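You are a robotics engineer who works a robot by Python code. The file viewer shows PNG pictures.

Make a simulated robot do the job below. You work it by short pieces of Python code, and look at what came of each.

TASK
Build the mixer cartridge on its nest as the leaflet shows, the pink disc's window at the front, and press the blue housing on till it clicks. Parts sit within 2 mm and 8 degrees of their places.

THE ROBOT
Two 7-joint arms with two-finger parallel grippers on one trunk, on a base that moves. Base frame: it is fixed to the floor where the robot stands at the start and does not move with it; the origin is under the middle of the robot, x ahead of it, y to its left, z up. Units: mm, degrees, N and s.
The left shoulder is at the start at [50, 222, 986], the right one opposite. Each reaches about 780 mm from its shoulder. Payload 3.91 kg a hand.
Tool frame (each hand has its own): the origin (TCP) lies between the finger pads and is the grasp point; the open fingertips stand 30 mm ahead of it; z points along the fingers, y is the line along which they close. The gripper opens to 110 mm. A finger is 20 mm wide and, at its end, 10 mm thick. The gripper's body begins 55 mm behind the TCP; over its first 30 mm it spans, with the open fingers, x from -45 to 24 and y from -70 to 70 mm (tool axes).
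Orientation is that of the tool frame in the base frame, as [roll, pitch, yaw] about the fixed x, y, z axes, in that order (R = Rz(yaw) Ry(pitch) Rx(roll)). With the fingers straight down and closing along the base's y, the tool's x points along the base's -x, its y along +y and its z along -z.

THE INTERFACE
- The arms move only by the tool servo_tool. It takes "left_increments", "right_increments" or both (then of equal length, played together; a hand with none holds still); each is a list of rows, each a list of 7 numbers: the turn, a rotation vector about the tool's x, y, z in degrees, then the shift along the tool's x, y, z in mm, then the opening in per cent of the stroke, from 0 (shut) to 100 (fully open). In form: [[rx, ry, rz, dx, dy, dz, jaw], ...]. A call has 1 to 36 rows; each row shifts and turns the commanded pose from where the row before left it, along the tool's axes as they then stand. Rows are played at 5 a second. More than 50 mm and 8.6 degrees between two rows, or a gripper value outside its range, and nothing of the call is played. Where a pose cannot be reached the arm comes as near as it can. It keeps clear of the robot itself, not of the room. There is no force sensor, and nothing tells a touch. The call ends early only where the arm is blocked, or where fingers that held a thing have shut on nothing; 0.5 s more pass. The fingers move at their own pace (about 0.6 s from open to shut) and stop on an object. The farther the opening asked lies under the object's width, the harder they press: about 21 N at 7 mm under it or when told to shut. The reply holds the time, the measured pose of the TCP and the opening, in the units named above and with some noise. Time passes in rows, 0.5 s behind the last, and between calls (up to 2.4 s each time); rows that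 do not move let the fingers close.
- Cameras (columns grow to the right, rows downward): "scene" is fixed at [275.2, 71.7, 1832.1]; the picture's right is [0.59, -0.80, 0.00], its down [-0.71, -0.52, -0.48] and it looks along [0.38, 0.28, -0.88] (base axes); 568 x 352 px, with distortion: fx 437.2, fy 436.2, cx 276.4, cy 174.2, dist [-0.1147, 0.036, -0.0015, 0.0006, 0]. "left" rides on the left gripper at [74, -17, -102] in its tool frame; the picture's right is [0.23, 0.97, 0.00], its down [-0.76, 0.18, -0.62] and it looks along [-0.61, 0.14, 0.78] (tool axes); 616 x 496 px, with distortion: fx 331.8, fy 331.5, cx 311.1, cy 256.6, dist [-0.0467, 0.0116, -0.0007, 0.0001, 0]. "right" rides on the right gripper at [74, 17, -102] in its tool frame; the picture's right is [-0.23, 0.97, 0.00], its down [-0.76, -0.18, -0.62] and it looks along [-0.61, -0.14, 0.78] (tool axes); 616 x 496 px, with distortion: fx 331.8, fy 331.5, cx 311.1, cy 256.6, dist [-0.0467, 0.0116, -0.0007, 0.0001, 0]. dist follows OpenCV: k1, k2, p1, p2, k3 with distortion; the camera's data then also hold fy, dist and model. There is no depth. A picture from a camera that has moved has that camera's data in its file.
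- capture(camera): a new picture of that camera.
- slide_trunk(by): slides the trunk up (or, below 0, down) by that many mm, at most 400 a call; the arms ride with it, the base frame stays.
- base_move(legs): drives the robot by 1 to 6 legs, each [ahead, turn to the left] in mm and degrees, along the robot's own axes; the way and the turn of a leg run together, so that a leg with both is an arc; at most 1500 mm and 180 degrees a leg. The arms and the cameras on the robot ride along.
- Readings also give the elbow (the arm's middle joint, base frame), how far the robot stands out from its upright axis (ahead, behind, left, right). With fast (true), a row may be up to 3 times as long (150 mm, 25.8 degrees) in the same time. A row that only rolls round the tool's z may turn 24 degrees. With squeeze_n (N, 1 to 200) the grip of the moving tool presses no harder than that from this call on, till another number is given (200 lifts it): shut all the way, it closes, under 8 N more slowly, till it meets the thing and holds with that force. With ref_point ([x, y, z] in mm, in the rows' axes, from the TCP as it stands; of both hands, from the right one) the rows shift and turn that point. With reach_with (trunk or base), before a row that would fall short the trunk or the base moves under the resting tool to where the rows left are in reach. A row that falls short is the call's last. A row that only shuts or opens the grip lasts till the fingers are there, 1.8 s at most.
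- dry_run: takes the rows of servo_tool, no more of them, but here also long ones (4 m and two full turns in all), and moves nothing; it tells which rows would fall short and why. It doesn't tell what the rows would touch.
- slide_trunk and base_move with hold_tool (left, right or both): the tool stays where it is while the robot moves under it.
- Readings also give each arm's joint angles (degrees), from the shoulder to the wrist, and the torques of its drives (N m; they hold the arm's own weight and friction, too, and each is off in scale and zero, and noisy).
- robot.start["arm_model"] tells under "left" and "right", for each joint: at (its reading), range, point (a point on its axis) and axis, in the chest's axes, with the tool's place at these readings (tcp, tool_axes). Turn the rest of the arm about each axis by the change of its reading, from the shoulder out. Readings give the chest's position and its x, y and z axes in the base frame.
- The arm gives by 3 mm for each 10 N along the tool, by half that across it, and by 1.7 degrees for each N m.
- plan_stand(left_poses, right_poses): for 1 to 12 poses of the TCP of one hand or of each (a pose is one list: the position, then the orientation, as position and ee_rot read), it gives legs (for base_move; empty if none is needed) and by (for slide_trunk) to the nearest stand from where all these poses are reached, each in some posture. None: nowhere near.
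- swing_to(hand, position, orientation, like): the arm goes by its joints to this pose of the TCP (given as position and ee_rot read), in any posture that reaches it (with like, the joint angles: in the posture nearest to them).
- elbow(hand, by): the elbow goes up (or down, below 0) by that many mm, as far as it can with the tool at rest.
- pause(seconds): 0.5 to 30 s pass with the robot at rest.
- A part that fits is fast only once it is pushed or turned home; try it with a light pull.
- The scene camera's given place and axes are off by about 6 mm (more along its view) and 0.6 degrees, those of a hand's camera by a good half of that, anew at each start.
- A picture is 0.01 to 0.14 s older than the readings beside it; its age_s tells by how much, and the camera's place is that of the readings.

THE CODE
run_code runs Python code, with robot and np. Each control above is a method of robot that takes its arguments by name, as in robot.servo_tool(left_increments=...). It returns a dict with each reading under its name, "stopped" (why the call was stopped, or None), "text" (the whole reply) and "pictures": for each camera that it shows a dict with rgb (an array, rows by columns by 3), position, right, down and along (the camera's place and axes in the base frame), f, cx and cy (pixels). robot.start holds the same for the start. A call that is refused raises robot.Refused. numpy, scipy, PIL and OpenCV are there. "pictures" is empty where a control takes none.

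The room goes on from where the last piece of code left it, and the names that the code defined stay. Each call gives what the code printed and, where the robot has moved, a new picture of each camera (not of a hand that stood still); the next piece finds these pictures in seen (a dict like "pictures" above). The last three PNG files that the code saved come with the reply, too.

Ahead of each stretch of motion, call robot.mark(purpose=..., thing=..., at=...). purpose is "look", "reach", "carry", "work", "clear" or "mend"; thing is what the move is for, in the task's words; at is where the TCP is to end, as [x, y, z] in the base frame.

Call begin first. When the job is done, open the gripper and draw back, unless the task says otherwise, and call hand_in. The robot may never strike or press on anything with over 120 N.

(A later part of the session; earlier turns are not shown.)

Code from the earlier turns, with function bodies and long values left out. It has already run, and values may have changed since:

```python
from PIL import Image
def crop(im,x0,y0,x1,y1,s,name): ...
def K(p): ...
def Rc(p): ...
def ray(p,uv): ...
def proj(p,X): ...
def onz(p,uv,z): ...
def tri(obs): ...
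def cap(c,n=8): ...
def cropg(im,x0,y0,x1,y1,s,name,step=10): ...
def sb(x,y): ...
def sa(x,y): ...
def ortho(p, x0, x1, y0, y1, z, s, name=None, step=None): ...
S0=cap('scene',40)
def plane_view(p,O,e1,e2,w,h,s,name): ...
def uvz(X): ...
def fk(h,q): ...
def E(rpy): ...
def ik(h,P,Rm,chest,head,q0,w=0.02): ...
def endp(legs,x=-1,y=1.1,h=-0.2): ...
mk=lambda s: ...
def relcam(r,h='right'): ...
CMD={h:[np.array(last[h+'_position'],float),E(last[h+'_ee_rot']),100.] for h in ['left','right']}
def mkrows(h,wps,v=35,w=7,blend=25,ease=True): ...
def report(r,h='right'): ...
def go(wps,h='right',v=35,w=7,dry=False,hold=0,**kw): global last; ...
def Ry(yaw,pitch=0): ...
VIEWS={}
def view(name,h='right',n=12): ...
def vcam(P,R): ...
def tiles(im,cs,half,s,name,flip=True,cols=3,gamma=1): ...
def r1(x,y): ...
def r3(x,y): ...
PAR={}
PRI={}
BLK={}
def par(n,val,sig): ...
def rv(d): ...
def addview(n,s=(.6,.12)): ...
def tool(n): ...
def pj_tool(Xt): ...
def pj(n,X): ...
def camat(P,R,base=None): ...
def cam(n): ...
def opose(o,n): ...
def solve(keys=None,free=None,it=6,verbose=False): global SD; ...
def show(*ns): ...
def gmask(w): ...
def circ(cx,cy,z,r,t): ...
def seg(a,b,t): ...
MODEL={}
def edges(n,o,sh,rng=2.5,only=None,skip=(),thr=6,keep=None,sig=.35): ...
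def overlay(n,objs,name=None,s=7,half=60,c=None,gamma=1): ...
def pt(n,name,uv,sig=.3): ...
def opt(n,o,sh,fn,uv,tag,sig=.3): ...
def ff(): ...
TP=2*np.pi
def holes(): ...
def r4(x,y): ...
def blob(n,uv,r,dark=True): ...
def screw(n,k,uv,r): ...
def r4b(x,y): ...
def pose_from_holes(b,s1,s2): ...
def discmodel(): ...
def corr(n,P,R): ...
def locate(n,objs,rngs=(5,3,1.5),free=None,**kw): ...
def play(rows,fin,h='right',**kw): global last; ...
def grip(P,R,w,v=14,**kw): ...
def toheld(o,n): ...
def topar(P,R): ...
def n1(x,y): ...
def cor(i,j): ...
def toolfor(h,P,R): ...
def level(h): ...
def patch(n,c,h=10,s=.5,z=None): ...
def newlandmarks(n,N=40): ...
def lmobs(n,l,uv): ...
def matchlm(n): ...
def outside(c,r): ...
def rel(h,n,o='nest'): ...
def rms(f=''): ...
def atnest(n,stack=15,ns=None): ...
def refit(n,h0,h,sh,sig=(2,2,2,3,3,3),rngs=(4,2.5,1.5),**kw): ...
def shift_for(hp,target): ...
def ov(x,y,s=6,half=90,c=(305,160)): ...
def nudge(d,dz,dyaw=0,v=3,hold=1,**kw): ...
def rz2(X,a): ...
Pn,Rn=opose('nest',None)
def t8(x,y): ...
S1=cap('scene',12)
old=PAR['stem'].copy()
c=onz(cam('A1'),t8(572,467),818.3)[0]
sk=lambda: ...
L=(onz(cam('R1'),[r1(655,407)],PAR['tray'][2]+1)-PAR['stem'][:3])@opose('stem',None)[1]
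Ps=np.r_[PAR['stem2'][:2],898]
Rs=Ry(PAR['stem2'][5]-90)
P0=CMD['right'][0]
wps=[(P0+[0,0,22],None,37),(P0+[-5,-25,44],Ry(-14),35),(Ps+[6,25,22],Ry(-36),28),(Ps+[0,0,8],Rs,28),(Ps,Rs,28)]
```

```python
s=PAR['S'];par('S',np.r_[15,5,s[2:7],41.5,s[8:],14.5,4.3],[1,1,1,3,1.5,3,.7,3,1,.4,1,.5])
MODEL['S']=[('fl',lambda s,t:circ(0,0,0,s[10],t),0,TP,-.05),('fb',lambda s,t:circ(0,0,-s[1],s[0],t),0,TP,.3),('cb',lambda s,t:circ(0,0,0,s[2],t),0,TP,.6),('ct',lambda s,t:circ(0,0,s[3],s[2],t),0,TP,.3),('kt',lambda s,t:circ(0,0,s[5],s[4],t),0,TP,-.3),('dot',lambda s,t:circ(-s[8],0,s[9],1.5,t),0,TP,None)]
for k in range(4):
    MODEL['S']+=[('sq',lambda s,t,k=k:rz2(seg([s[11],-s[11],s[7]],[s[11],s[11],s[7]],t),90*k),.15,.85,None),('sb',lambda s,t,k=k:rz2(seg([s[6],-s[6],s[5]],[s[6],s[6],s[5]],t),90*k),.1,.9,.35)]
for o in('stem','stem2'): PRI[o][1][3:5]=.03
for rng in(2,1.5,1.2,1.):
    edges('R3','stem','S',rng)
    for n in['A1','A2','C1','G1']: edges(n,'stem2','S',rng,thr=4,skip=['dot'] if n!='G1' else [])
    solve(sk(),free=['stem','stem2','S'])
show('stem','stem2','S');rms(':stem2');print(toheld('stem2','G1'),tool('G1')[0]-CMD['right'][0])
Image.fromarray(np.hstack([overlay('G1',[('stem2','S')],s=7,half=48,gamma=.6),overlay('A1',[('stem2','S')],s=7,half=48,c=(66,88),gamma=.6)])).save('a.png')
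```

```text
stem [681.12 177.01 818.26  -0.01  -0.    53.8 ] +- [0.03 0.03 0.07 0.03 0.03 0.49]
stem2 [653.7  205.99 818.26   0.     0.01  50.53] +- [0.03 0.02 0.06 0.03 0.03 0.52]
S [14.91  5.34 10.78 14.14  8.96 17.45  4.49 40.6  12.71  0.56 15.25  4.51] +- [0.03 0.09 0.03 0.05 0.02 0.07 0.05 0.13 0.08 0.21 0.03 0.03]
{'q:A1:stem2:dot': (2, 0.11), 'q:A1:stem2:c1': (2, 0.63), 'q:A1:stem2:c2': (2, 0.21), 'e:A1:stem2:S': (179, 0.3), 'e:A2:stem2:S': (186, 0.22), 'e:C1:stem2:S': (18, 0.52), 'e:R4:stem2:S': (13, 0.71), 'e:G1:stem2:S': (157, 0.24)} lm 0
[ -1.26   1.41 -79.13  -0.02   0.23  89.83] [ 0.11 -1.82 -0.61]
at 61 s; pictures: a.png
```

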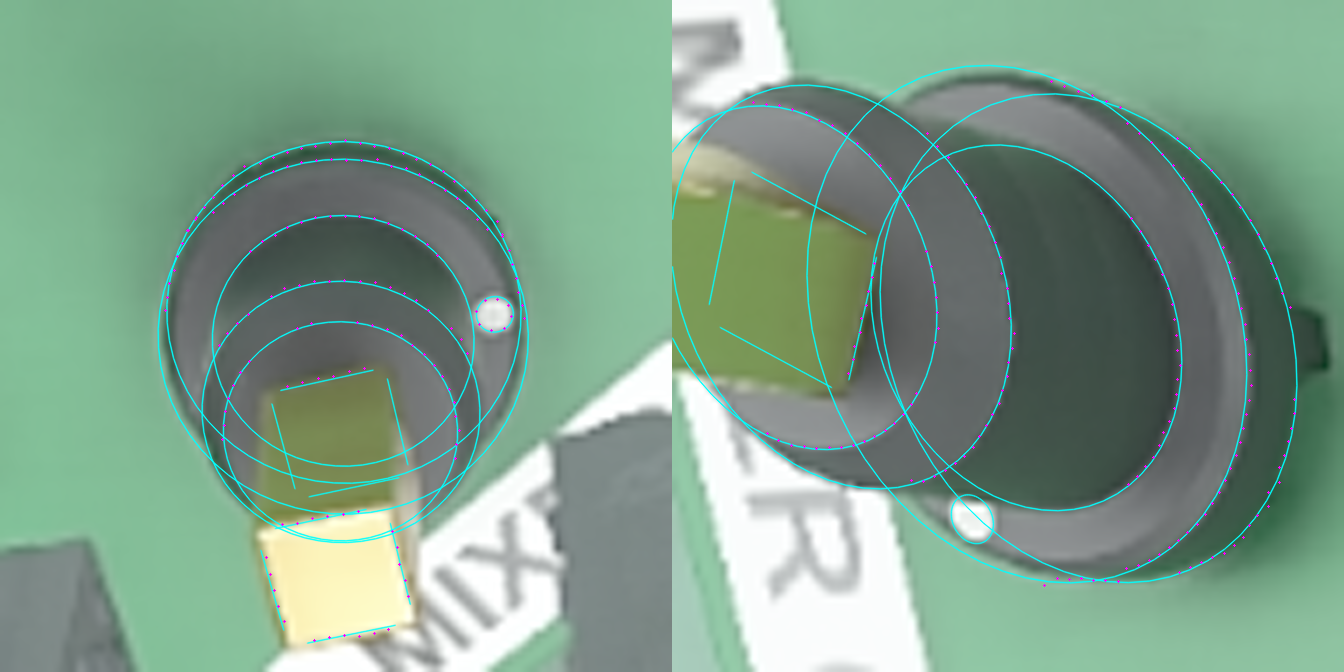

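```python
PAR['S'][10]=1;PRI['S'][0][10]=1;MODEL['S'][0]=('fl',lambda s,t:circ(0,0,-s[10],s[0],t),0,TP,.7)
for rng in(1.5,1.,1.):
    edges('R3','stem','S',rng,skip=['fl'])
    for n in['A1','A2','C1','G1']: edges(n,'stem2','S',rng,thr=4,skip=['dot'] if n!='G1' else [])
    solve(sk(),free=['stem','stem2','S'])
show('stem2','S');rms(':stem2');hp=toheld('stem2','G1');print(hp)
P=shift_for(hp,[hp[0]*.3,hp[1]*.3,-51.5])
robot.mark(purpose='reach',thing='stem',at=P.tolist())
rows,fin=mkrows('right',[(P,None,20)],v=10);rows.append([0,0,0,0,0,0,0]);fin[2]=0;play(rows,fin,squeeze_n=18)
G2=view('G2',n=24);addview('G2');matchlm('G2');locate('G2',[('tray','T')],rngs=(4,1.5))
refit('G2',toheld('stem2','G2'),'h_stem','S',thr=4,rngs=(3,1.5,1));print(toheld('stem2','G2'));rms(':G2')
overlay('G2',[('h_stem','S')],'a.png',s=8,half=60,c=(308,195),gamma=.6);
```

```text
stem2 [653.67 206.   818.72  -0.     0.    50.84] +- [0.04 0.02 0.08 0.03 0.03 0.52]
S [14.97  5.73 11.01 13.98  8.97 16.97  4.5  40.07 12.69  0.21  1.08  4.53] +- [0.04 0.09 0.04 0.05 0.02 0.08 0.05 0.14 0.08 0.21 0.08 0.03]
{'q:A1:stem2:dot': (2, 0.18), 'q:A1:stem2:c1': (2, 0.51), 'q:A1:stem2:c2': (2, 0.16), 'e:A1:stem2:S': (151, 0.16), 'e:A2:stem2:S': (157, 0.14), 'e:C1:stem2:S': (9, 0.25), 'e:R4:stem2:S': (13, 0.64), 'e:G1:stem2:S': (137, 0.22)} lm 0
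[ -1.28   1.4  -78.67  -0.02   0.22  90.13]
t 63.0 stopped None pos [654.6, 205.5, 870.4] rot [179.8, -0.1, -39.3] w 9.2 
  meas-cmd [ 1.26 -1.93 -0.43] [-0.22  0.05  0.01] 
  q [129.2, 66.3, -123.4, 107.6, -75.2, 88.7, 87.4] tq [11.57, -7.62, 5.72, -0.17, -0.01, -0.02, 0.17] chest [191.8, 451.6, 985.0]
h_stem [ -0.06   0.19 -53.1   -0.03  -0.02  87.46] +- [0.27 0.09 0.78 0.35 0.28 1.99]
[  0.45  -0.4  -51.71   0.08   0.2   90.14]
{'e:G2:tray:T': (172, 0.05), 'e:G2:h_stem:S': (97, 0.12)} lm 3
at 63 s; pictures: scene, right, a.png
```

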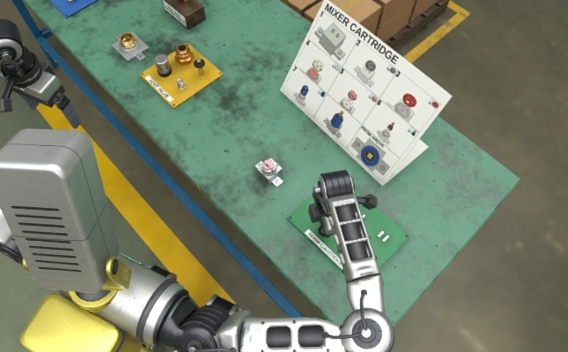

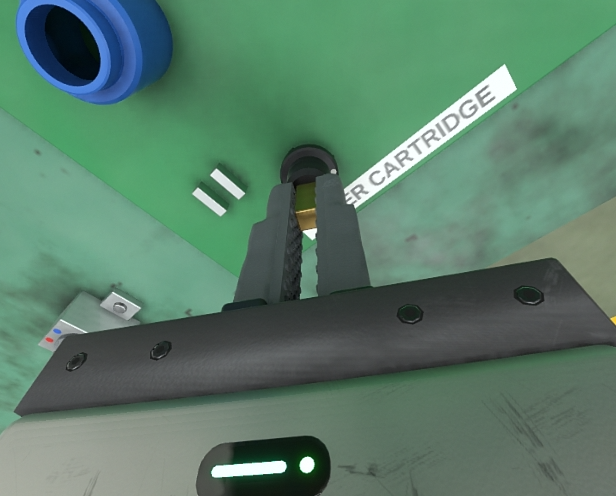

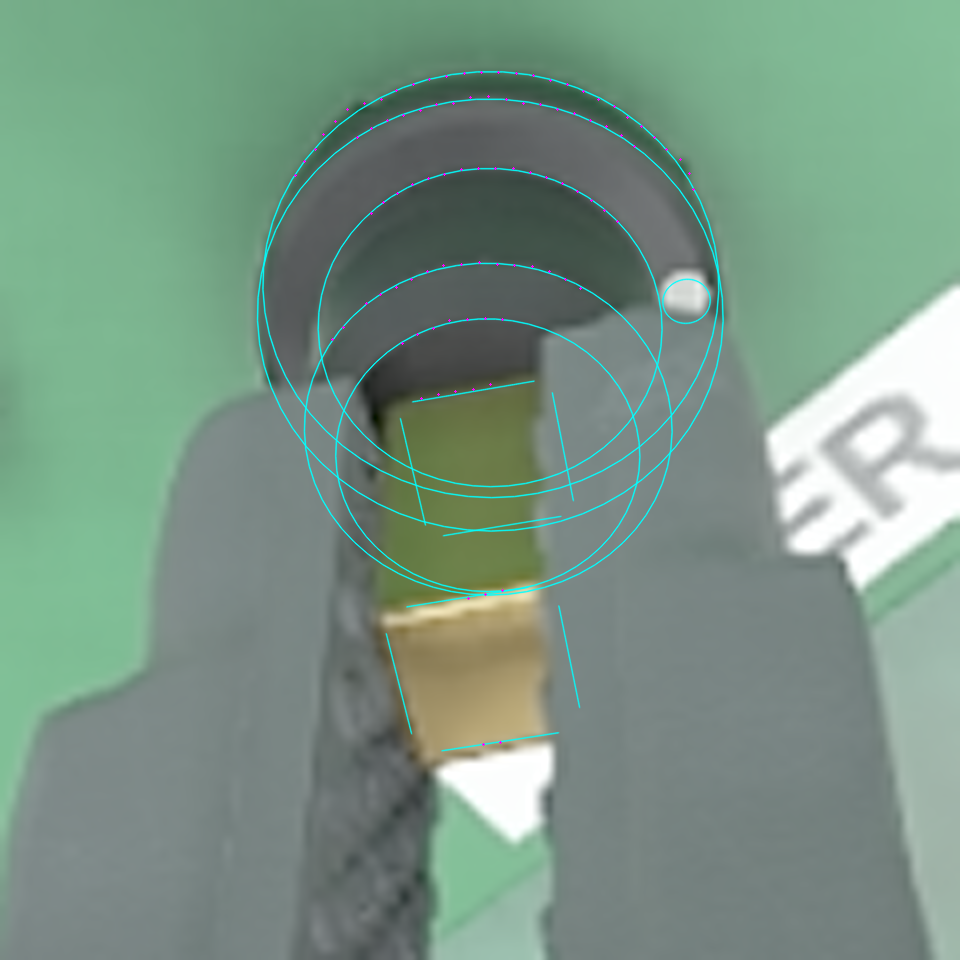

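```python
hp=toheld('stem2','G2');hp[5]=90
refit('G2',hp,'h_stem','S',sig=(2,2,.1,.2,.2,.2),thr=4,rngs=(3,1.5,1));BLK.pop('e:G2:h_stem:S');level('h_stem')
Pp,Rp=opose('pinkN',None);Rp=rv([0,0,PAR['pinkN'][5]])
P,R=toolfor('h_stem',Pp+Rn@[-.1,-.5,15.5],Rp);P0=CMD['right'][0]
wps=[(P0+[0,0,20],None,None),(P0+[8,30,55],Ry(-18),None),(P+[-10,-40,20],Ry(66),None),(P+[0,0,10],R,None),(P,R,None)]
robot.mark(purpose='carry',thing='stem',at=P.tolist())
go(wps,v=22,w=8,hold=1)
NS4=dict(skip=['ear1','pin1','pin-1','t1'],thr=15,keep=outside((308,148),38))
atnest('H1',45,NS4);refit('H1','h_stem','h_stem1','S',sig=(2,2,.1,.5,.5,.2),thr=4,rngs=(2,1.5,1));print('rel',rel('h_stem1','H1','pinkN'),rel('h_stem1','H1'));rms(':H1')
Image.fromarray(np.hstack([overlay('H1',[('nest','N'),('pinkN','K')],s=7,half=50,c=(308,150),gamma=.7),overlay('H1',[],s=7,half=50,c=(308,150),gamma=.7)])).save('a.png')
```

```text
h_stem [  0.42   0.05 -51.74   0.1    0.33  89.98] +- [0.04 0.05 0.1  0.17 0.1  0.2 ]
t 67.0 stopped None pos [705.4, 414.0, 924.8] rot [179.8, -0.2, 79.7] w 9.2 
  meas-cmd [-0.28 -1.89  0.21] [ 0.16 -0.23 -0.05] 
  q [114.8, 28.6, -103.7, 81.0, -68.5, 92.0, -18.1] tq [17.94, -1.8, 5.58, -0.89, -0.09, 0.04, 0.13] chest [191.9, 451.6, 984.5]
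tool-cmd [ 0.25 -0.86 -1.43]
h_stem1 [  0.45   0.05 -51.74   0.15   0.1   89.97] +- [0.05 0.05 0.1  0.33 0.15 0.2 ]
rel [-0.73  0.02 14.06  0.19 -0.27 -0.12] [ 0.03  0.75 42.32 -0.12  0.04 -0.27]
{'e:H1:nest:N': (151, 0.15), 'e:H1:h_stem1:S': (77, 0.16)} lm 38
at 67 s; pictures: scene, right, a.png
```

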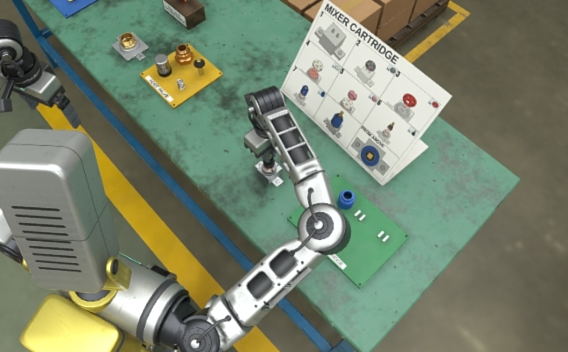

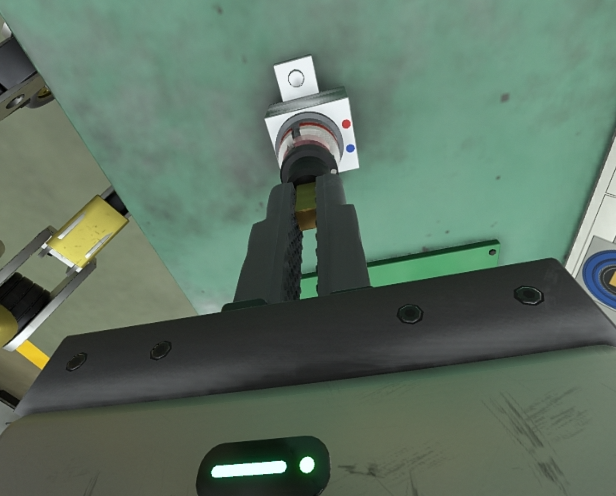

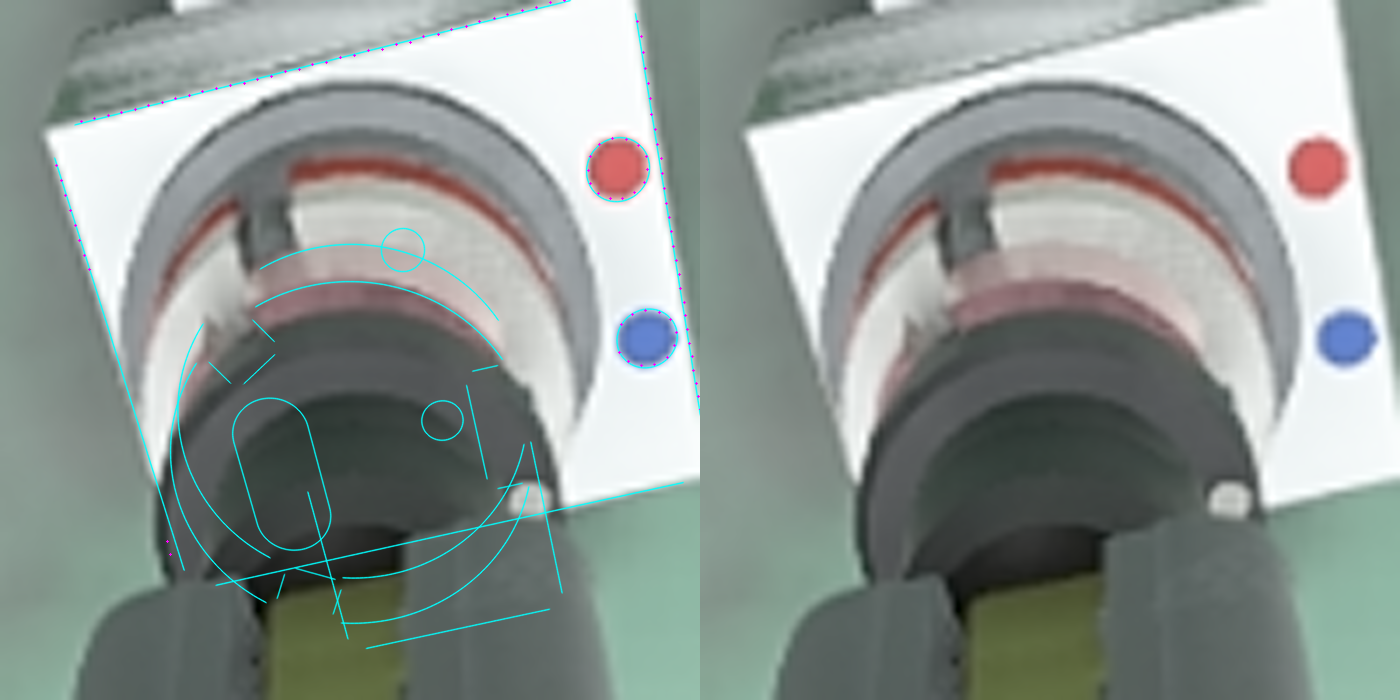

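```python
edges('H1','pinkN','K',1.5,only=['rimr'],keep=lambda nm,Xo,u:u[:,0]<325);solve([k for k in BLK if ':pinkN:' in k],free=['pinkN']);print(rel('pinkN','H1'))
d=rel('h_stem1','H1')-rel('pinkN','H1');print(d)
wps=nudge([d[0]+.1,d[1]+.15],-2.2)
robot.mark(purpose='carry',thing='stem',at=wps[-1][0].tolist())
go(wps,v=2.5,hold=1)
atnest('H2',45,NS4);refit('H2','h_stem1','h_stem2','S',sig=(2,2,.1,.5,.5,.2),thr=4,rngs=(2,1.5,1));print('rel',rel('h_stem2','H2')-rel('pinkN','H1'));rms(':H2')
```

```text
[ 0.91  0.57 27.85 -0.24  0.12 -0.11]
[-0.88  0.18 14.47  0.12 -0.08 -0.16]
t 67.6 stopped None pos [706.5, 414.2, 922.1] rot [179.8, -0.1, 79.7] w 9.2 
  meas-cmd [ 1.53 -2.15 -0.29] [ 0.06 -0.21 -0.05] 
  q [114.7, 28.6, -103.8, 81.1, -68.7, 91.8, -18.0] tq [18.16, -0.22, 5.49, -0.5, -0.04, -0.09, 0.19] chest [191.9, 451.6, 984.5]
tool-cmd [ 1.   -1.04 -1.14]
h_stem2 [  0.5    0.05 -51.74   0.23  -0.06  89.96] +- [0.05 0.05 0.1  0.31 0.14 0.2 ]
rel [-0.88 -0.08 12.57  0.04 -0.15 -0.11]
{'e:H2:nest:N': (154, 0.15), 'e:H2:h_stem2:S': (81, 0.2)} lm 39
at 68 s; pictures: scene
```

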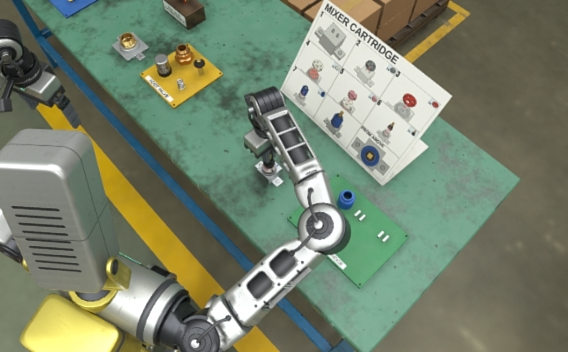

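```python
wps=nudge([-.7,0.0],-1.0)
robot.mark(purpose='carry',thing='stem',at=wps[-1][0].tolist())
go(wps,v=2.5,hold=1)
atnest('H3',45,NS4);refit('H3','h_stem2','h_stem3','S',sig=(2,2,.1,.5,.5,.2),thr=4,rngs=(2,1.5,1));print('rel',rel('h_stem3','H3')-rel('pinkN','H1'));rms(':H3')
```

```text
t 68.2 stopped None pos [705.5, 415.8, 920.8] rot [179.8, -0.2, 79.7] w 9.2 
  meas-cmd [ 1.21 -0.67 -0.6 ] [ 0.16 -0.23 -0.05] 
  q [114.7, 28.7, -103.7, 81.4, -68.7, 91.7, -17.8] tq [17.97, -0.94, 5.56, -0.9, 0.0, -0.02, 0.12] chest [191.9, 451.6, 984.5]
tool-cmd [ 0.77 -1.13 -0.56]
h_stem3 [  0.46   0.09 -51.74   0.34   0.07  89.94] +- [0.05 0.05 0.1  0.32 0.14 0.2 ]
rel [ 0.07  0.09 12.14  0.18 -0.25 -0.15]
{'e:H3:nest:N': (152, 0.14), 'e:H3:h_stem3:S': (86, 0.19)} lm 39
at 68 s; pictures: scene
```

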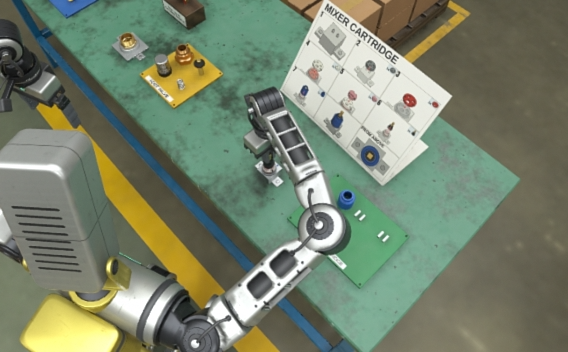

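```python
P0=CMD['right'][0];P=P0+[0,0,-6.4]+Rn@[-.4,-.2,0]
robot.mark(purpose='carry',thing='stem',at=P.tolist())
go([(P0+[0,0,-3.5],None,None),(P,None,None)],v=2)
atnest('H4',45,NS4);refit('H4','h_stem3','h_stem4','S',sig=(2,2,.1,.5,.5,.2),thr=4,rngs=(2,1.5,1));print('rel',rel('h_stem4','H4'));rms(':H4')
Image.fromarray(np.hstack([overlay('H4',[('pinkN','K')],s=7,half=50,c=(308,155),gamma=.7),overlay('H4',[],s=7,half=50,c=(308,155),gamma=.7)])).save('a.png')
```

```text
t 69.6 stopped None pos [706.1, 415.1, 915.9] rot [179.9, -0.1, 79.7] w 9.2 
  meas-cmd [ 1.39 -1.5   0.91] [ 0.08 -0.12 -0.05] 
  q [114.1, 28.8, -103.9, 81.7, -69.1, 91.2, -17.7] tq [17.26, -0.53, 5.1, -0.04, -0.03, -0.19, 0.2] chest [191.7, 451.6, 984.5]
tool-cmd [ 0.37 -1.24  0.47]
h_stem4 [  0.44   0.05 -51.74   0.2    0.06  89.93] +- [0.05 0.05 0.1  0.32 0.14 0.2 ]
rel [ 0.97  0.61 34.63 -0.12 -0.07 -0.3 ]
{'e:H4:nest:N': (144, 0.15), 'e:H4:h_stem4:S': (88, 0.17)} lm 38
at 70 s; pictures: scene, right, a.png
```

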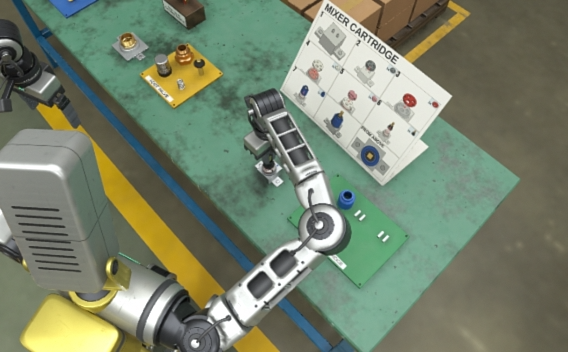

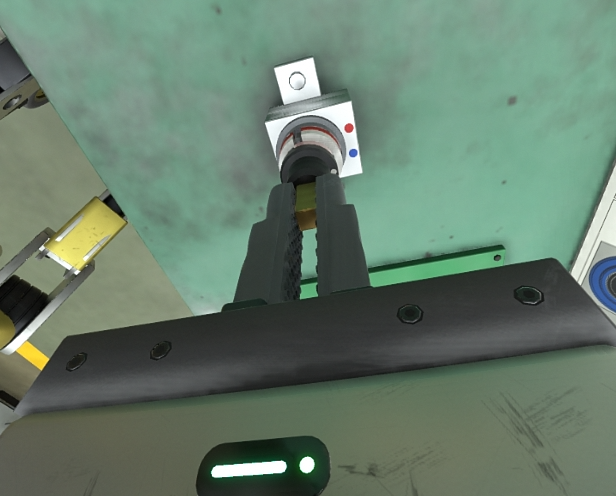

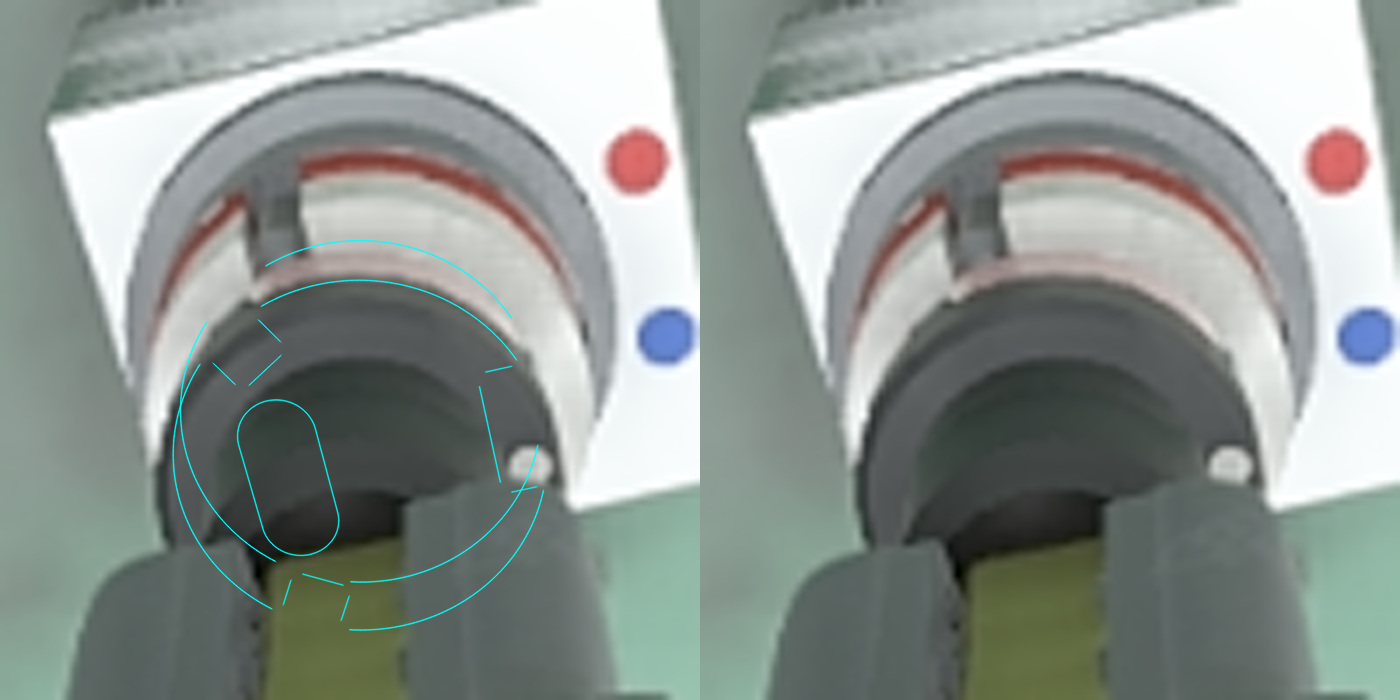

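```python
def layer(n,sh,z,only,guess=(0,0),keep=None,thr=6,rngs=(2.5,1.5,1)):
    o='tmp'+sh;Pn,Rn=opose('nest',None);par(o,np.r_[Pn+Rn@[guess[0],guess[1],z],0,0,PAR['nest'][5]],[2,2,.01,.01,.01,.05])
    locate(n,[(o,sh)],rngs=rngs,free=[o],only=only,keep=keep,thr=thr);k='e:%s:%s:%s'%(n,o,sh);r=BLK[k][1]();BLK.pop(k)
    print(n,sh,rel(o,n)[:2],'+-',SD[o][:2],len(r),round(float(np.std(r)),2))
for n in['H1','H3','H4']:
    layer(n,'K',28,['botr'],(.8,.9));layer(n,'W',20,['botb','botf'],(.3,1),thr=20);layer(n,'G',10,['fb','fl'],(.3,.3),thr=25)
tiles(np.hstack([VIEWS['H3']['rgb'],VIEWS['H4']['rgb']]),[(308,148),(616+308,150)],36,10,'a.png',flip=False,cols=2,gamma=1.1)
```

```text
H1 K [0.52 0.5 ] +- [0.15 0.09] 14 0.15
H1 W [0.31 0.81] +- [0.26 0.19] 10 0.17
H1 G [-0.16 -0.52] +- [0.05 0.04] 51 0.27
H3 K [0.98 0.38] +- [0.15 0.1 ] 15 0.29
H3 W [0.47 0.75] +- [0.25 0.19] 10 0.07
H3 G [-0.13 -0.53] +- [0.05 0.04] 51 0.28
H4 K [1.09 1.19] +- [0.17 0.09] 13 0.18
H4 W [0.29 0.93] +- [0.21 0.17] 11 0.1
H4 G [-0.13 -0.5 ] +- [0.05 0.04] 55 0.3
at 70 s; pictures: a.png
```

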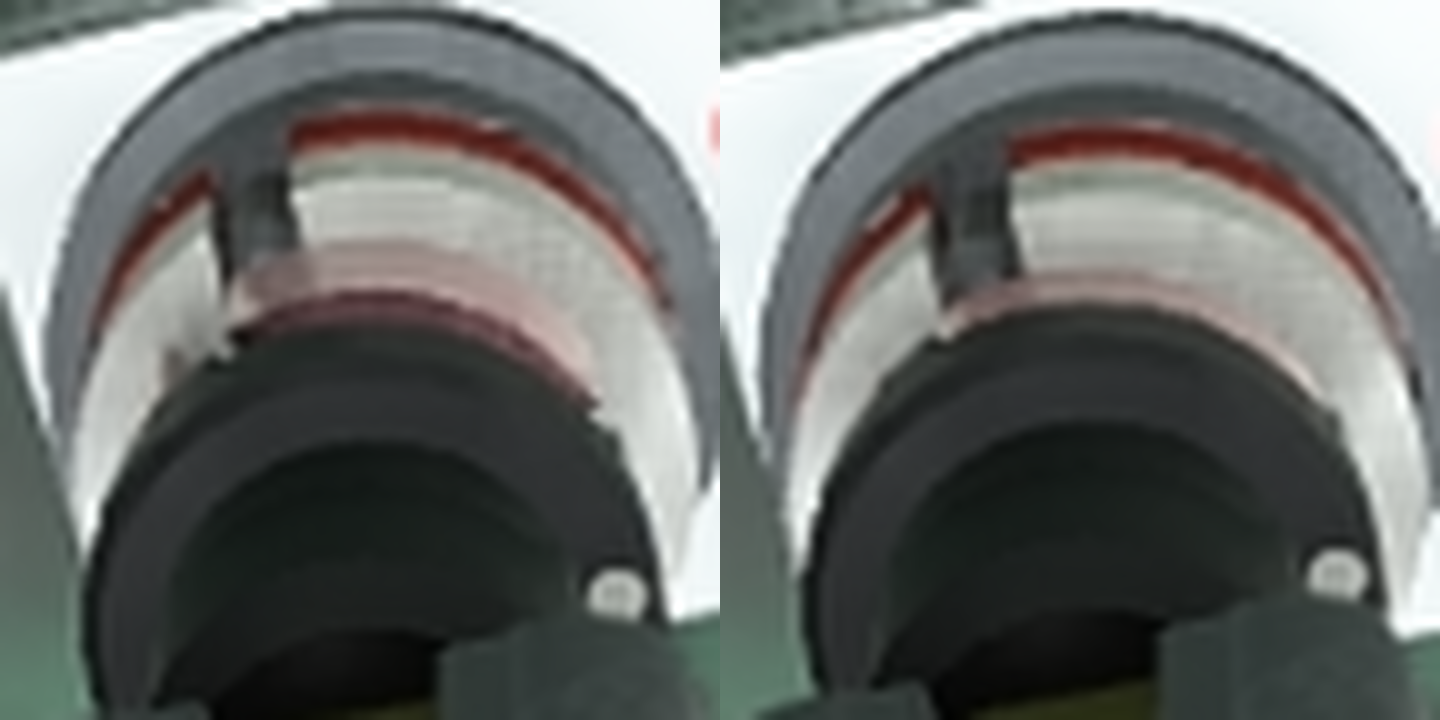

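```python
P=CMD['right'][0]+Rn@[-.75,-.7,.4]
robot.mark(purpose='carry',thing='stem',at=P.tolist())
go([(P,None,None)],hold=1)
atnest('H5',45,NS4);refit('H5','h_stem4','h_stem5','S',sig=(2,2,.1,.5,.5,.2),thr=4,rngs=(2,1.5,1));print('rel',rel('h_stem5','H5'))
n='H5';layer(n,'K',28,['botr'],(.5,.6));layer(n,'W',20,['botb','botf'],(.3,1),thr=20)
```

```text
t 70.1 stopped None pos [706.2, 415.9, 915.5] rot [179.9, -0.1, 79.7] w 9.2 
  meas-cmd [ 0.62 -1.26  0.11] [ 0.08 -0.12 -0.05] 
  q [114.1, 28.6, -103.9, 81.5, -69.0, 91.2, -17.8] tq [16.71, -1.93, 4.97, -0.77, -0.05, -0.16, 0.13] chest [191.6, 451.6, 984.5]
tool-cmd [ 0.08 -1.31  0.1 ]
h_stem5 [  0.43   0.05 -51.75   0.21   0.16  89.91] +- [0.05 0.05 0.1  0.32 0.14 0.2 ]
rel [ 0.52  0.08 34.64  0.02 -0.1  -0.31]
H5 K [0.49 0.72] +- [0.17 0.08] 13 0.2
H5 W [0.04 1.02] +- [0.23 0.17] 11 0.13
at 70 s; pictures: scene
```

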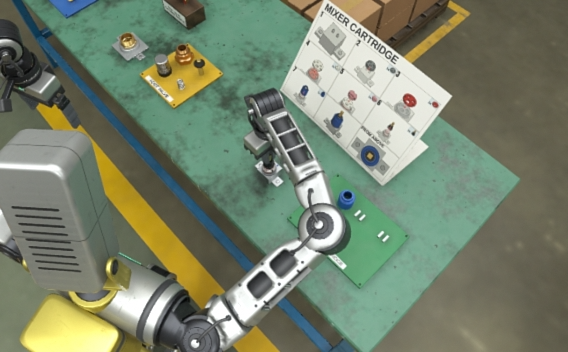

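```python
robot.mark(purpose='clear',thing='stem',at=CMD['right'][0].tolist())
rows,fin=mkrows('right',[(CMD['right'][0],None,30)]);play(rows,fin)
atnest('H6',75,NS4);refit('H6',topar(*opose('h_stem5','H5')),'stemN','S',sig=(2,2,1,1,1,2),thr=4,rngs=(2,1.5,1));print('rel',rel('stemN','H6'))
n='H6';layer(n,'K',28,['botr'],(.5,.6))
overlay('H6',[('stemN','S')],'b.png',s=7,half=70,c=(308,175),gamma=.7)
# housing: origin at its top centre. bore r, top outer r, neck r, neck h, shoulder r, body r, height, shoulder chamfer depth
par('blue',[753.9,206.3,853,0,0,0],[3,3,3,.03,.03,.01])
par('B',[11.5,14.3,15,8,19.6,20.5,45.3,1],[1,1,1,2,1,1,2,1])
MODEL['B']=[('bore',lambda s,t:circ(0,0,0,s[0],t),0,TP,None),('top',lambda s,t:circ(0,0,-s[7],s[2],t),0,TP,.4),('nb',lambda s,t:circ(0,0,-s[3],s[2],t),0,TP,.5),('sh',lambda s,t:circ(0,0,-s[3]-s[7],s[5],t),0,TP,.1),('bot',lambda s,t:circ(0,0,-s[6],s[5],t),0,TP,.15)]
bk=lambda:[k for k in BLK if ':blue' in k]
for rng in(3,2,1.5,1):
    for n in['R3','A1','G1','G2','C1']: edges(n,'blue','B',rng)
    solve(bk(),free=['blue','B'])
show('blue','B');rms(':blue')
Image.fromarray(np.hstack([overlay('R3',[('blue','B')],s=7,half=50,c=(382,148)),overlay('G1',[('blue','B')],s=5,half=70,c=(125,50))])).save('a.png')
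```

```text
t 70.7 stopped None pos [706.0, 416.7, 916.1] rot [179.9, -0.1, 79.7] w 30.2 
  meas-cmd [ 0.42 -0.46  0.71] [ 0.08 -0.12 -0.05] 
  q [114.0, 28.7, -103.9, 81.5, -69.1, 91.2, -17.7] tq [19.13, -0.22, 5.71, -0.55, 0.02, 0.0, 0.15] chest [191.8, 451.6, 984.5]
tool-cmd [ 0.01 -1.29 -0.67]
stemN [705.94 416.59 864.44  -0.05   0.05 170.34] +- [0.07 0.15 0.46 0.17 0.11 0.6 ]
rel [ 0.42 -0.17 35.34  0.05 -0.03  0.46]
H6 K [1.16 0.72] +- [0.16 0.09] 15 0.39
blue [754.37 206.1  851.82   0.    -0.02   0.  ] +- [0.01 0.01 0.02 0.02 0.02 0.01]
B [11.5  14.3  13.97  9.96 19.6  20.38 44.8   1.83] +- [0.01 1.   0.02 0.05 1.   0.02 0.11 0.04]
{'e:R3:blue:B': (167, 0.5), 'e:A1:blue:B': (234, 0.38), 'e:G1:blue:B': (251, 0.2), 'e:G2:blue:B': (293, 0.38), 'e:C1:blue:B': (170, 0.46)} lm 0
at 71 s; pictures: scene, right, b.png, a.png
```

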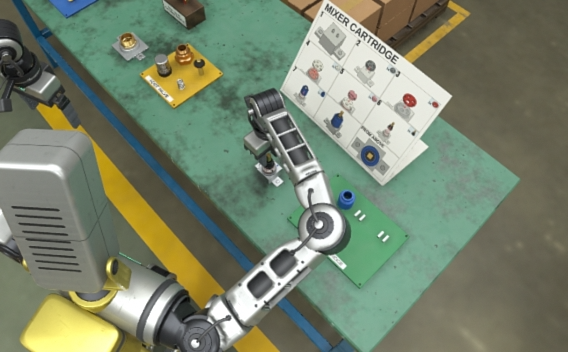

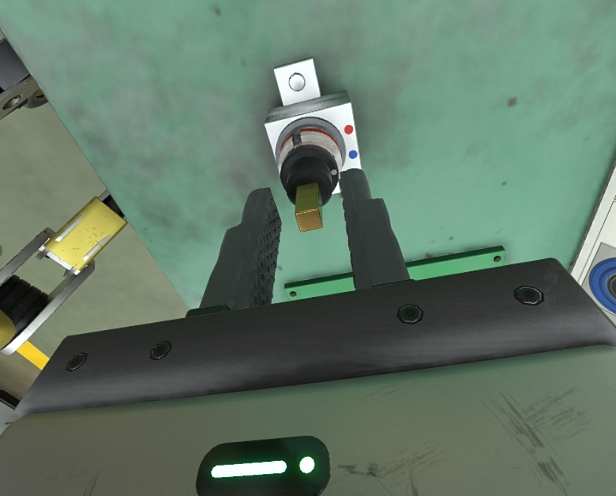

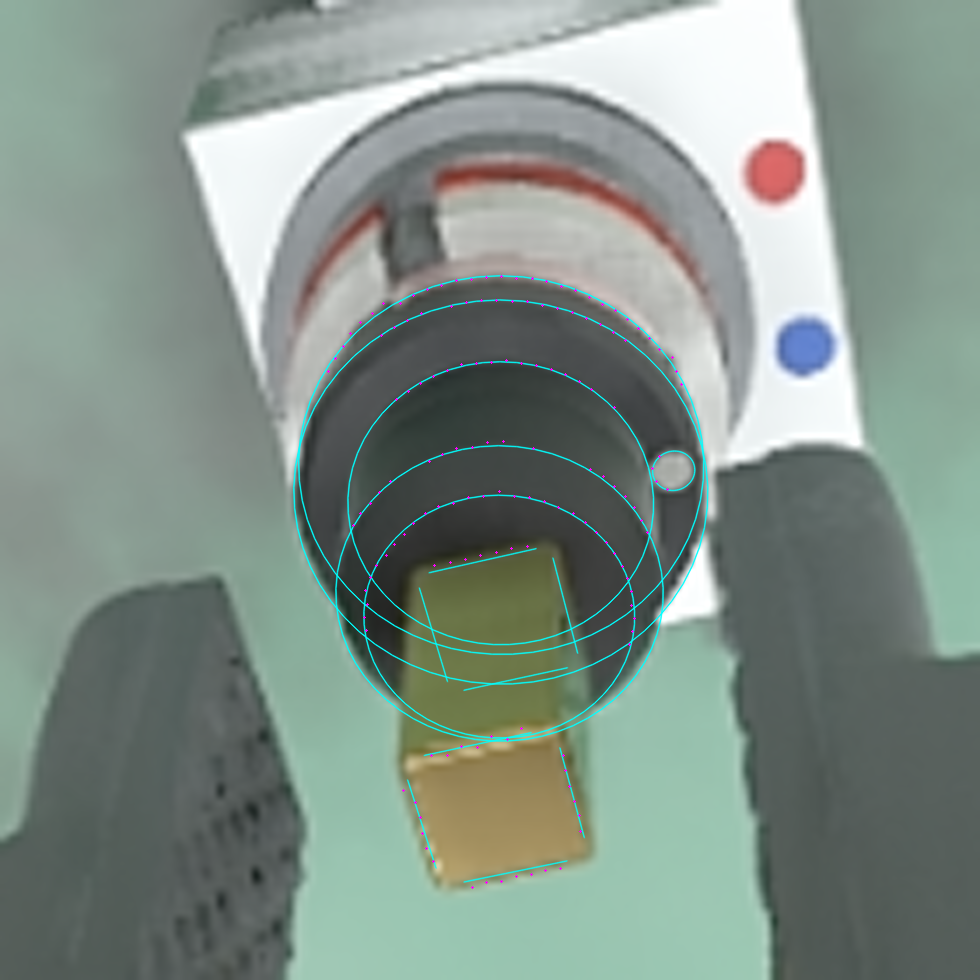

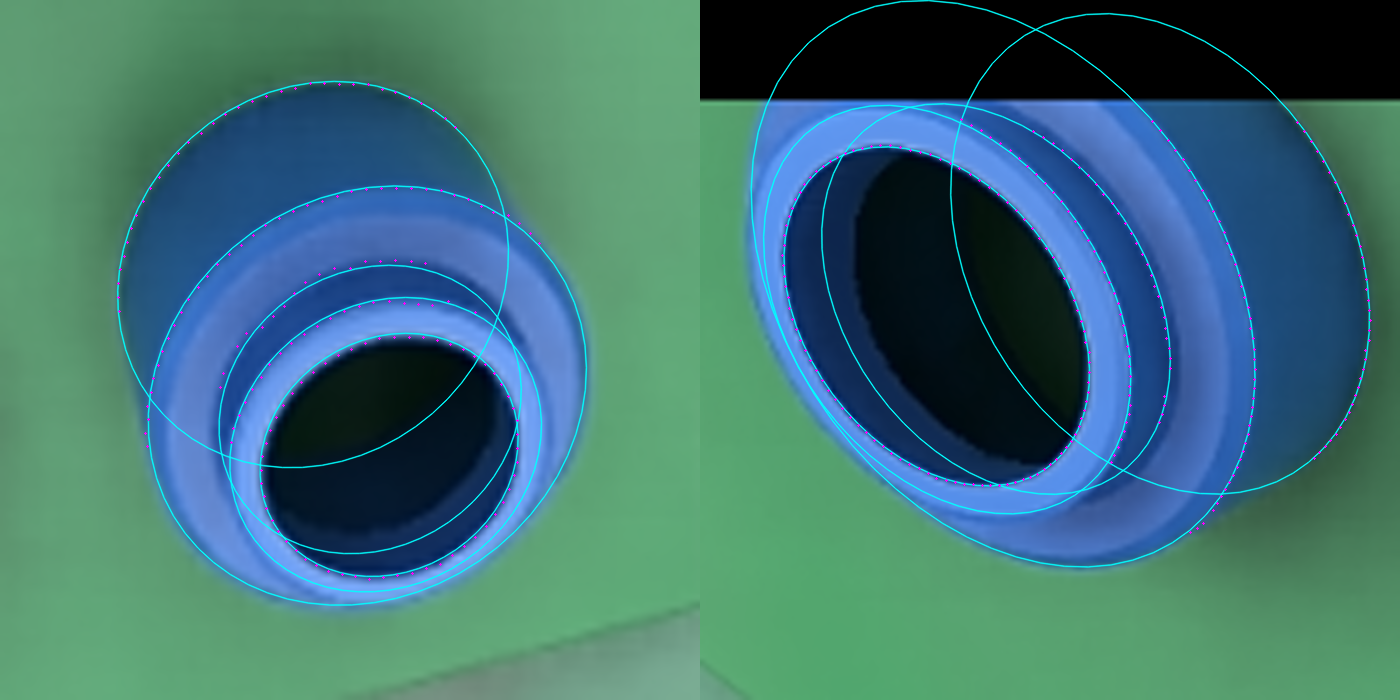

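```python
par('B',[11.5,14.3,14.2,9,19,20.5,45,1.7],[1,1,1,2,1,1,2,1]);PAR['blue'][2]=852.5
MODEL['B']=[('bore',lambda s,t:circ(0,0,0,s[0],t),0,TP,None),('top',lambda s,t:circ(0,0,0,s[2],t),0,TP,.3),('nb',lambda s,t:circ(0,0,-s[3],s[2],t),0,TP,.5),('sh1',lambda s,t:circ(0,0,-s[3],s[4],t),0,TP,.0),('sh',lambda s,t:circ(0,0,-s[3]-s[7],s[5],t),0,TP,.1),('bot',lambda s,t:circ(0,0,-s[6],s[5],t),0,TP,.15)]
for rng in(2.5,2,1.5,1):
    for n in['R3','A1','G1','G2','C1','R4']: edges(n,'blue','B',rng)
    solve(bk(),free=['blue','B'])
show('blue','B');rms(':blue')
Image.fromarray(np.hstack([overlay('R3',[('blue','B')],s=7,half=50,c=(382,148)),overlay('G1',[('blue','B')],s=5,half=70,c=(125,50))])).save('a.png')
Pb=PAR['blue'][:3]+[0,0,30+6];P0=CMD['right'][0]
wps=[(P0+[0,0,33],None,33),(P0+[5,-25,42],None,36),(Pb+[-3,14,35],None,41),(Pb+[0,0,15],None,41),(Pb,None,41)]
robot.mark(purpose='reach',thing='blue housing',at=Pb.tolist())
go(wps,v=20)
J1=view('J1',n=16);addview('J1')
```

```text
blue [754.37 206.11 851.76  -0.01  -0.02   0.  ] +- [0.01 0.01 0.02 0.02 0.02 0.01]
B [11.5  14.3  14.48  8.98 19.02 20.54 43.89  2.  ] +- [0.01 1.   0.01 0.04 0.01 0.01 0.06 0.06]
{'e:R3:blue:B': (210, 0.32), 'e:A1:blue:B': (300, 0.37), 'e:G1:blue:B': (298, 0.32), 'e:G2:blue:B': (313, 0.45), 'e:C1:blue:B': (186, 0.53), 'e:R4:blue:B': (181, 0.16)} lm 0
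t 74.2 stopped None pos [755.0, 203.5, 886.5] rot [-179.7, 0.1, 79.7] w 41.1 
  meas-cmd [ 0.63 -2.61 -1.26] [-0.04  0.31 -0.05] 
  q [113.4, 52.9, -109.1, 77.9, -76.3, 93.1, -45.3] tq [16.09, -4.43, 5.83, 0.2, -0.07, -0.1, 0.2] chest [191.4, 451.8, 986.6]
at 74 s; pictures: scene, right, a.png
```

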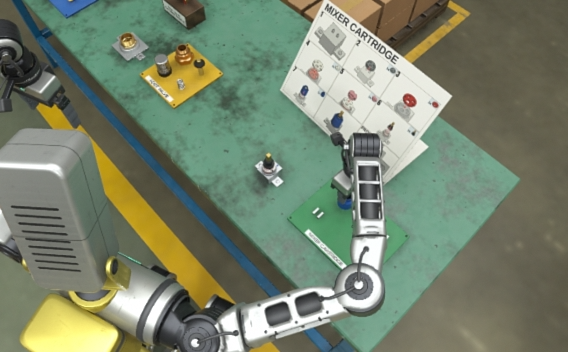

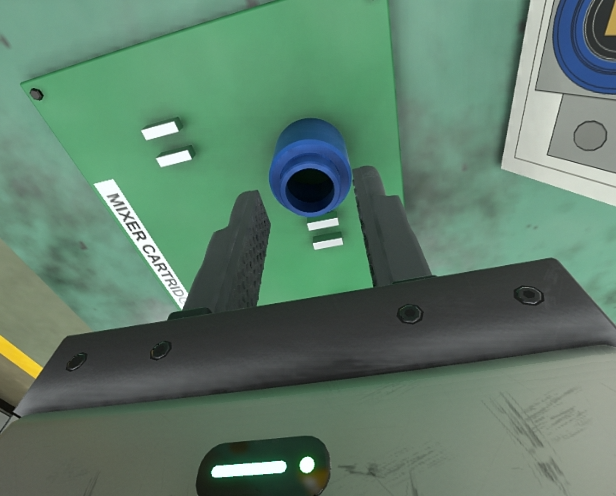

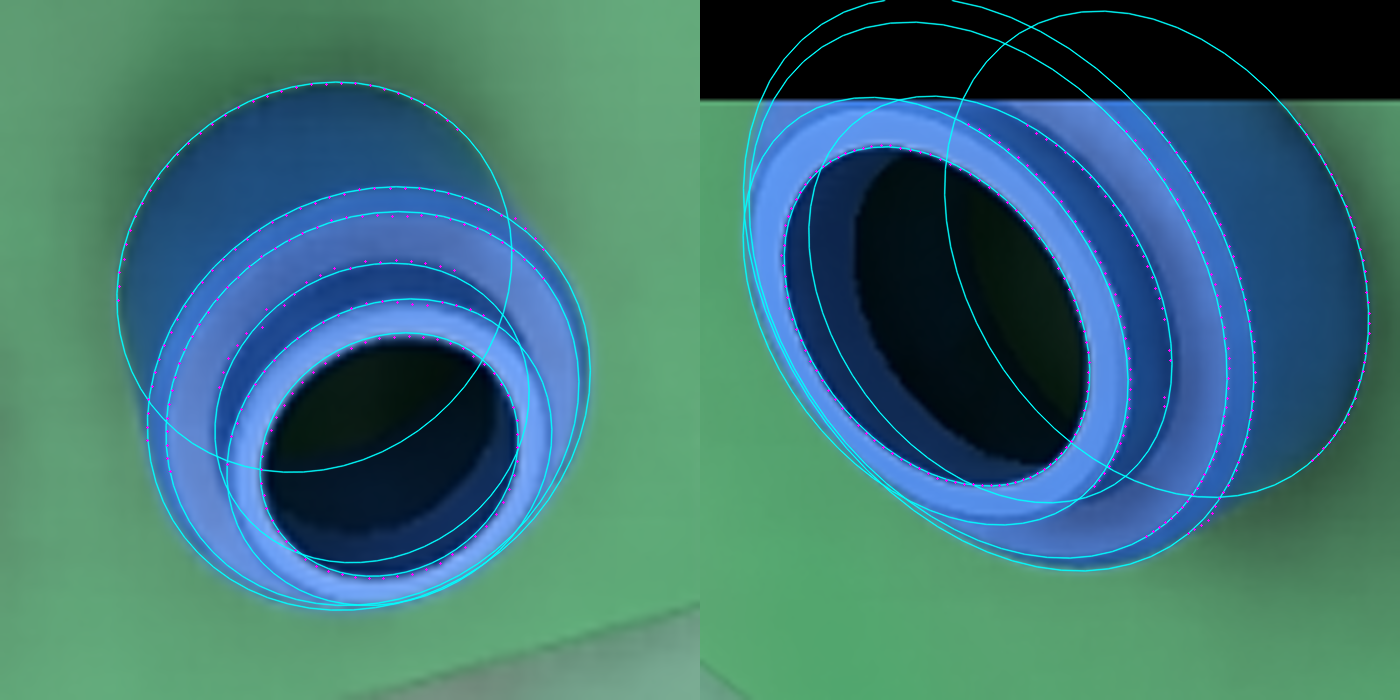

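```python
screw('J1','FL',(37,94),9);locate('J1',[('tray','T')],rngs=(5,3,1.5));print(matchlm('J1'))
vs=['R3','A1','G1','G2','C1','R4','J1']
for k in [k for k in BLK if ':h_stem' in k or ':h_pink' in k or ':h_white' in k]: BLK.pop(k)
for rng in(2,1.5,1):
    for n in vs: edges(n,'blue','B',rng,thr=4)
    solve([k for k in BLK if any(':%s:'%n in k for n in vs)],free=['blue','B','stem2','S']+['v'+n for n in vs],it=4)
show('blue','B','stem2','S');rms(':blue');print(toheld('blue','J1'),tool('J1')[0]-CMD['right'][0]);print(toheld('stem2','G2'))
Image.fromarray(np.hstack([overlay('J1',[('blue','B')],s=6,half=56,c=(310,168),gamma=.7),overlay('J1',[],s=6,half=56,c=(310,168),gamma=.7)])).save('a.png')
```

```text
0
blue [754.56 206.13 852.17   0.02   0.     0.  ] +- [0.02 0.02 0.04 0.02 0.02 0.01]
B [11.53 14.3  14.75 10.04 18.86 20.48 44.62  1.58] +- [0.01 1.   0.01 0.03 0.01 0.02 0.07 0.05]
stem2 [653.77 206.07 818.72  -0.     0.    50.87] +- [0.05 0.03 0.09 0.03 0.03 0.55]
S [15.    5.61 11.01 13.92  8.98 16.94  4.55 40.15 12.69  0.23  1.09  4.52] +- [0.04 0.11 0.03 0.07 0.02 0.09 0.06 0.14 0.08 0.21 0.1  0.03]
{'e:R3:blue:B': (212, 0.13), 'e:A1:blue:B': (316, 0.16), 'e:G1:blue:B': (305, 0.15), 'e:G2:blue:B': (353, 0.15), 'e:C1:blue:B': (254, 0.17), 'e:R4:blue:B': (196, 0.13), 'e:J1:blue:B': (260, 0.15)} lm 0
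[  0.78  -0.52 -35.31  -0.23   0.04 -79.71] [-0.33 -0.72 -0.28]
[  0.33  -0.5  -52.11   0.14   0.23  90.18]
at 74 s; pictures: a.png
```

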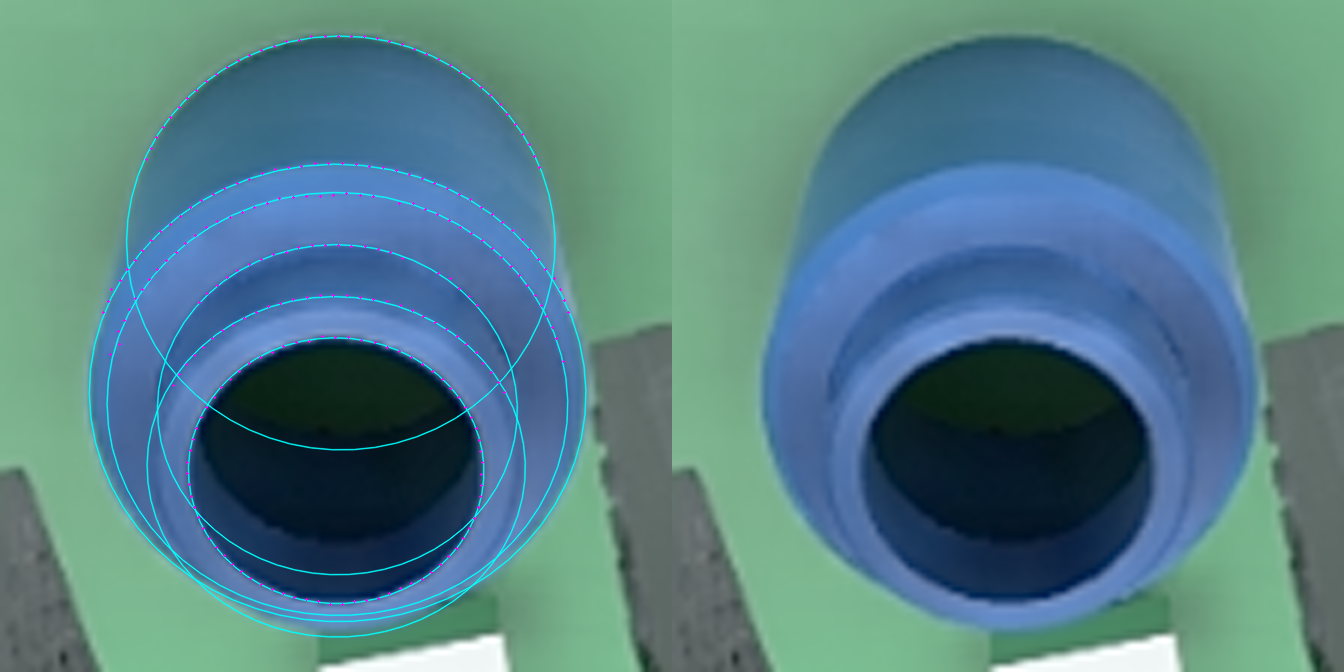

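```python
hp=toheld('blue','J1');P=shift_for(hp,[hp[0]*.3,hp[1]*.3,-20.9])
robot.mark(purpose='reach',thing='blue housing',at=P.tolist())
grip(P,None,0,v=7,squeeze_n=200)
J2=view('J2',n=24);addview('J2');locate('J2',[('tray','T')],rngs=(4,1.5));screw('J2','FL',pj('J2',opose('tray',0)[0]+opose('tray',0)[1]@[-PAR['T'][0],PAR['T'][1],0])[0],9);locate('J2',[('tray','T')],rngs=(1.5,))
refit('J2',toheld('blue','J2'),'h_blue','B',sig=(2,2,2,2,2,.01),thr=4,rngs=(3,1.5,1));print(toheld('blue','J2'));rms(':J2')
overlay('J2',[('h_blue','B')],'a.png',s=7,half=65,c=(308,185),gamma=.7);
```

```text
t 75.7 stopped None pos [754.7, 205.1, 874.3] rot [-179.8, 0.2, 79.7] w 27.8 
  meas-cmd [-0.13 -1.48  0.95] [-0.16  0.23 -0.05] 
  q [112.0, 53.1, -109.2, 78.4, -76.9, 91.5, -45.1] tq [16.2, -4.95, 5.57, 0.06, 0.04, -0.02, 0.16] chest [191.4, 451.7, 986.6]
h_blue [  0.06   0.05 -22.05  -0.84   0.04 -79.73] +- [0.06 0.03 0.14 0.07 0.06 0.01]
[ -0.08   0.45 -22.57  -0.08  -0.03 -79.73]
{'e:J2:tray:T': (123, 0.1), 'q:J2:tray:FL': (2, 0.17), 'e:J2:h_blue:B': (227, 0.13)} lm 0
at 76 s; pictures: scene, right, a.png
```

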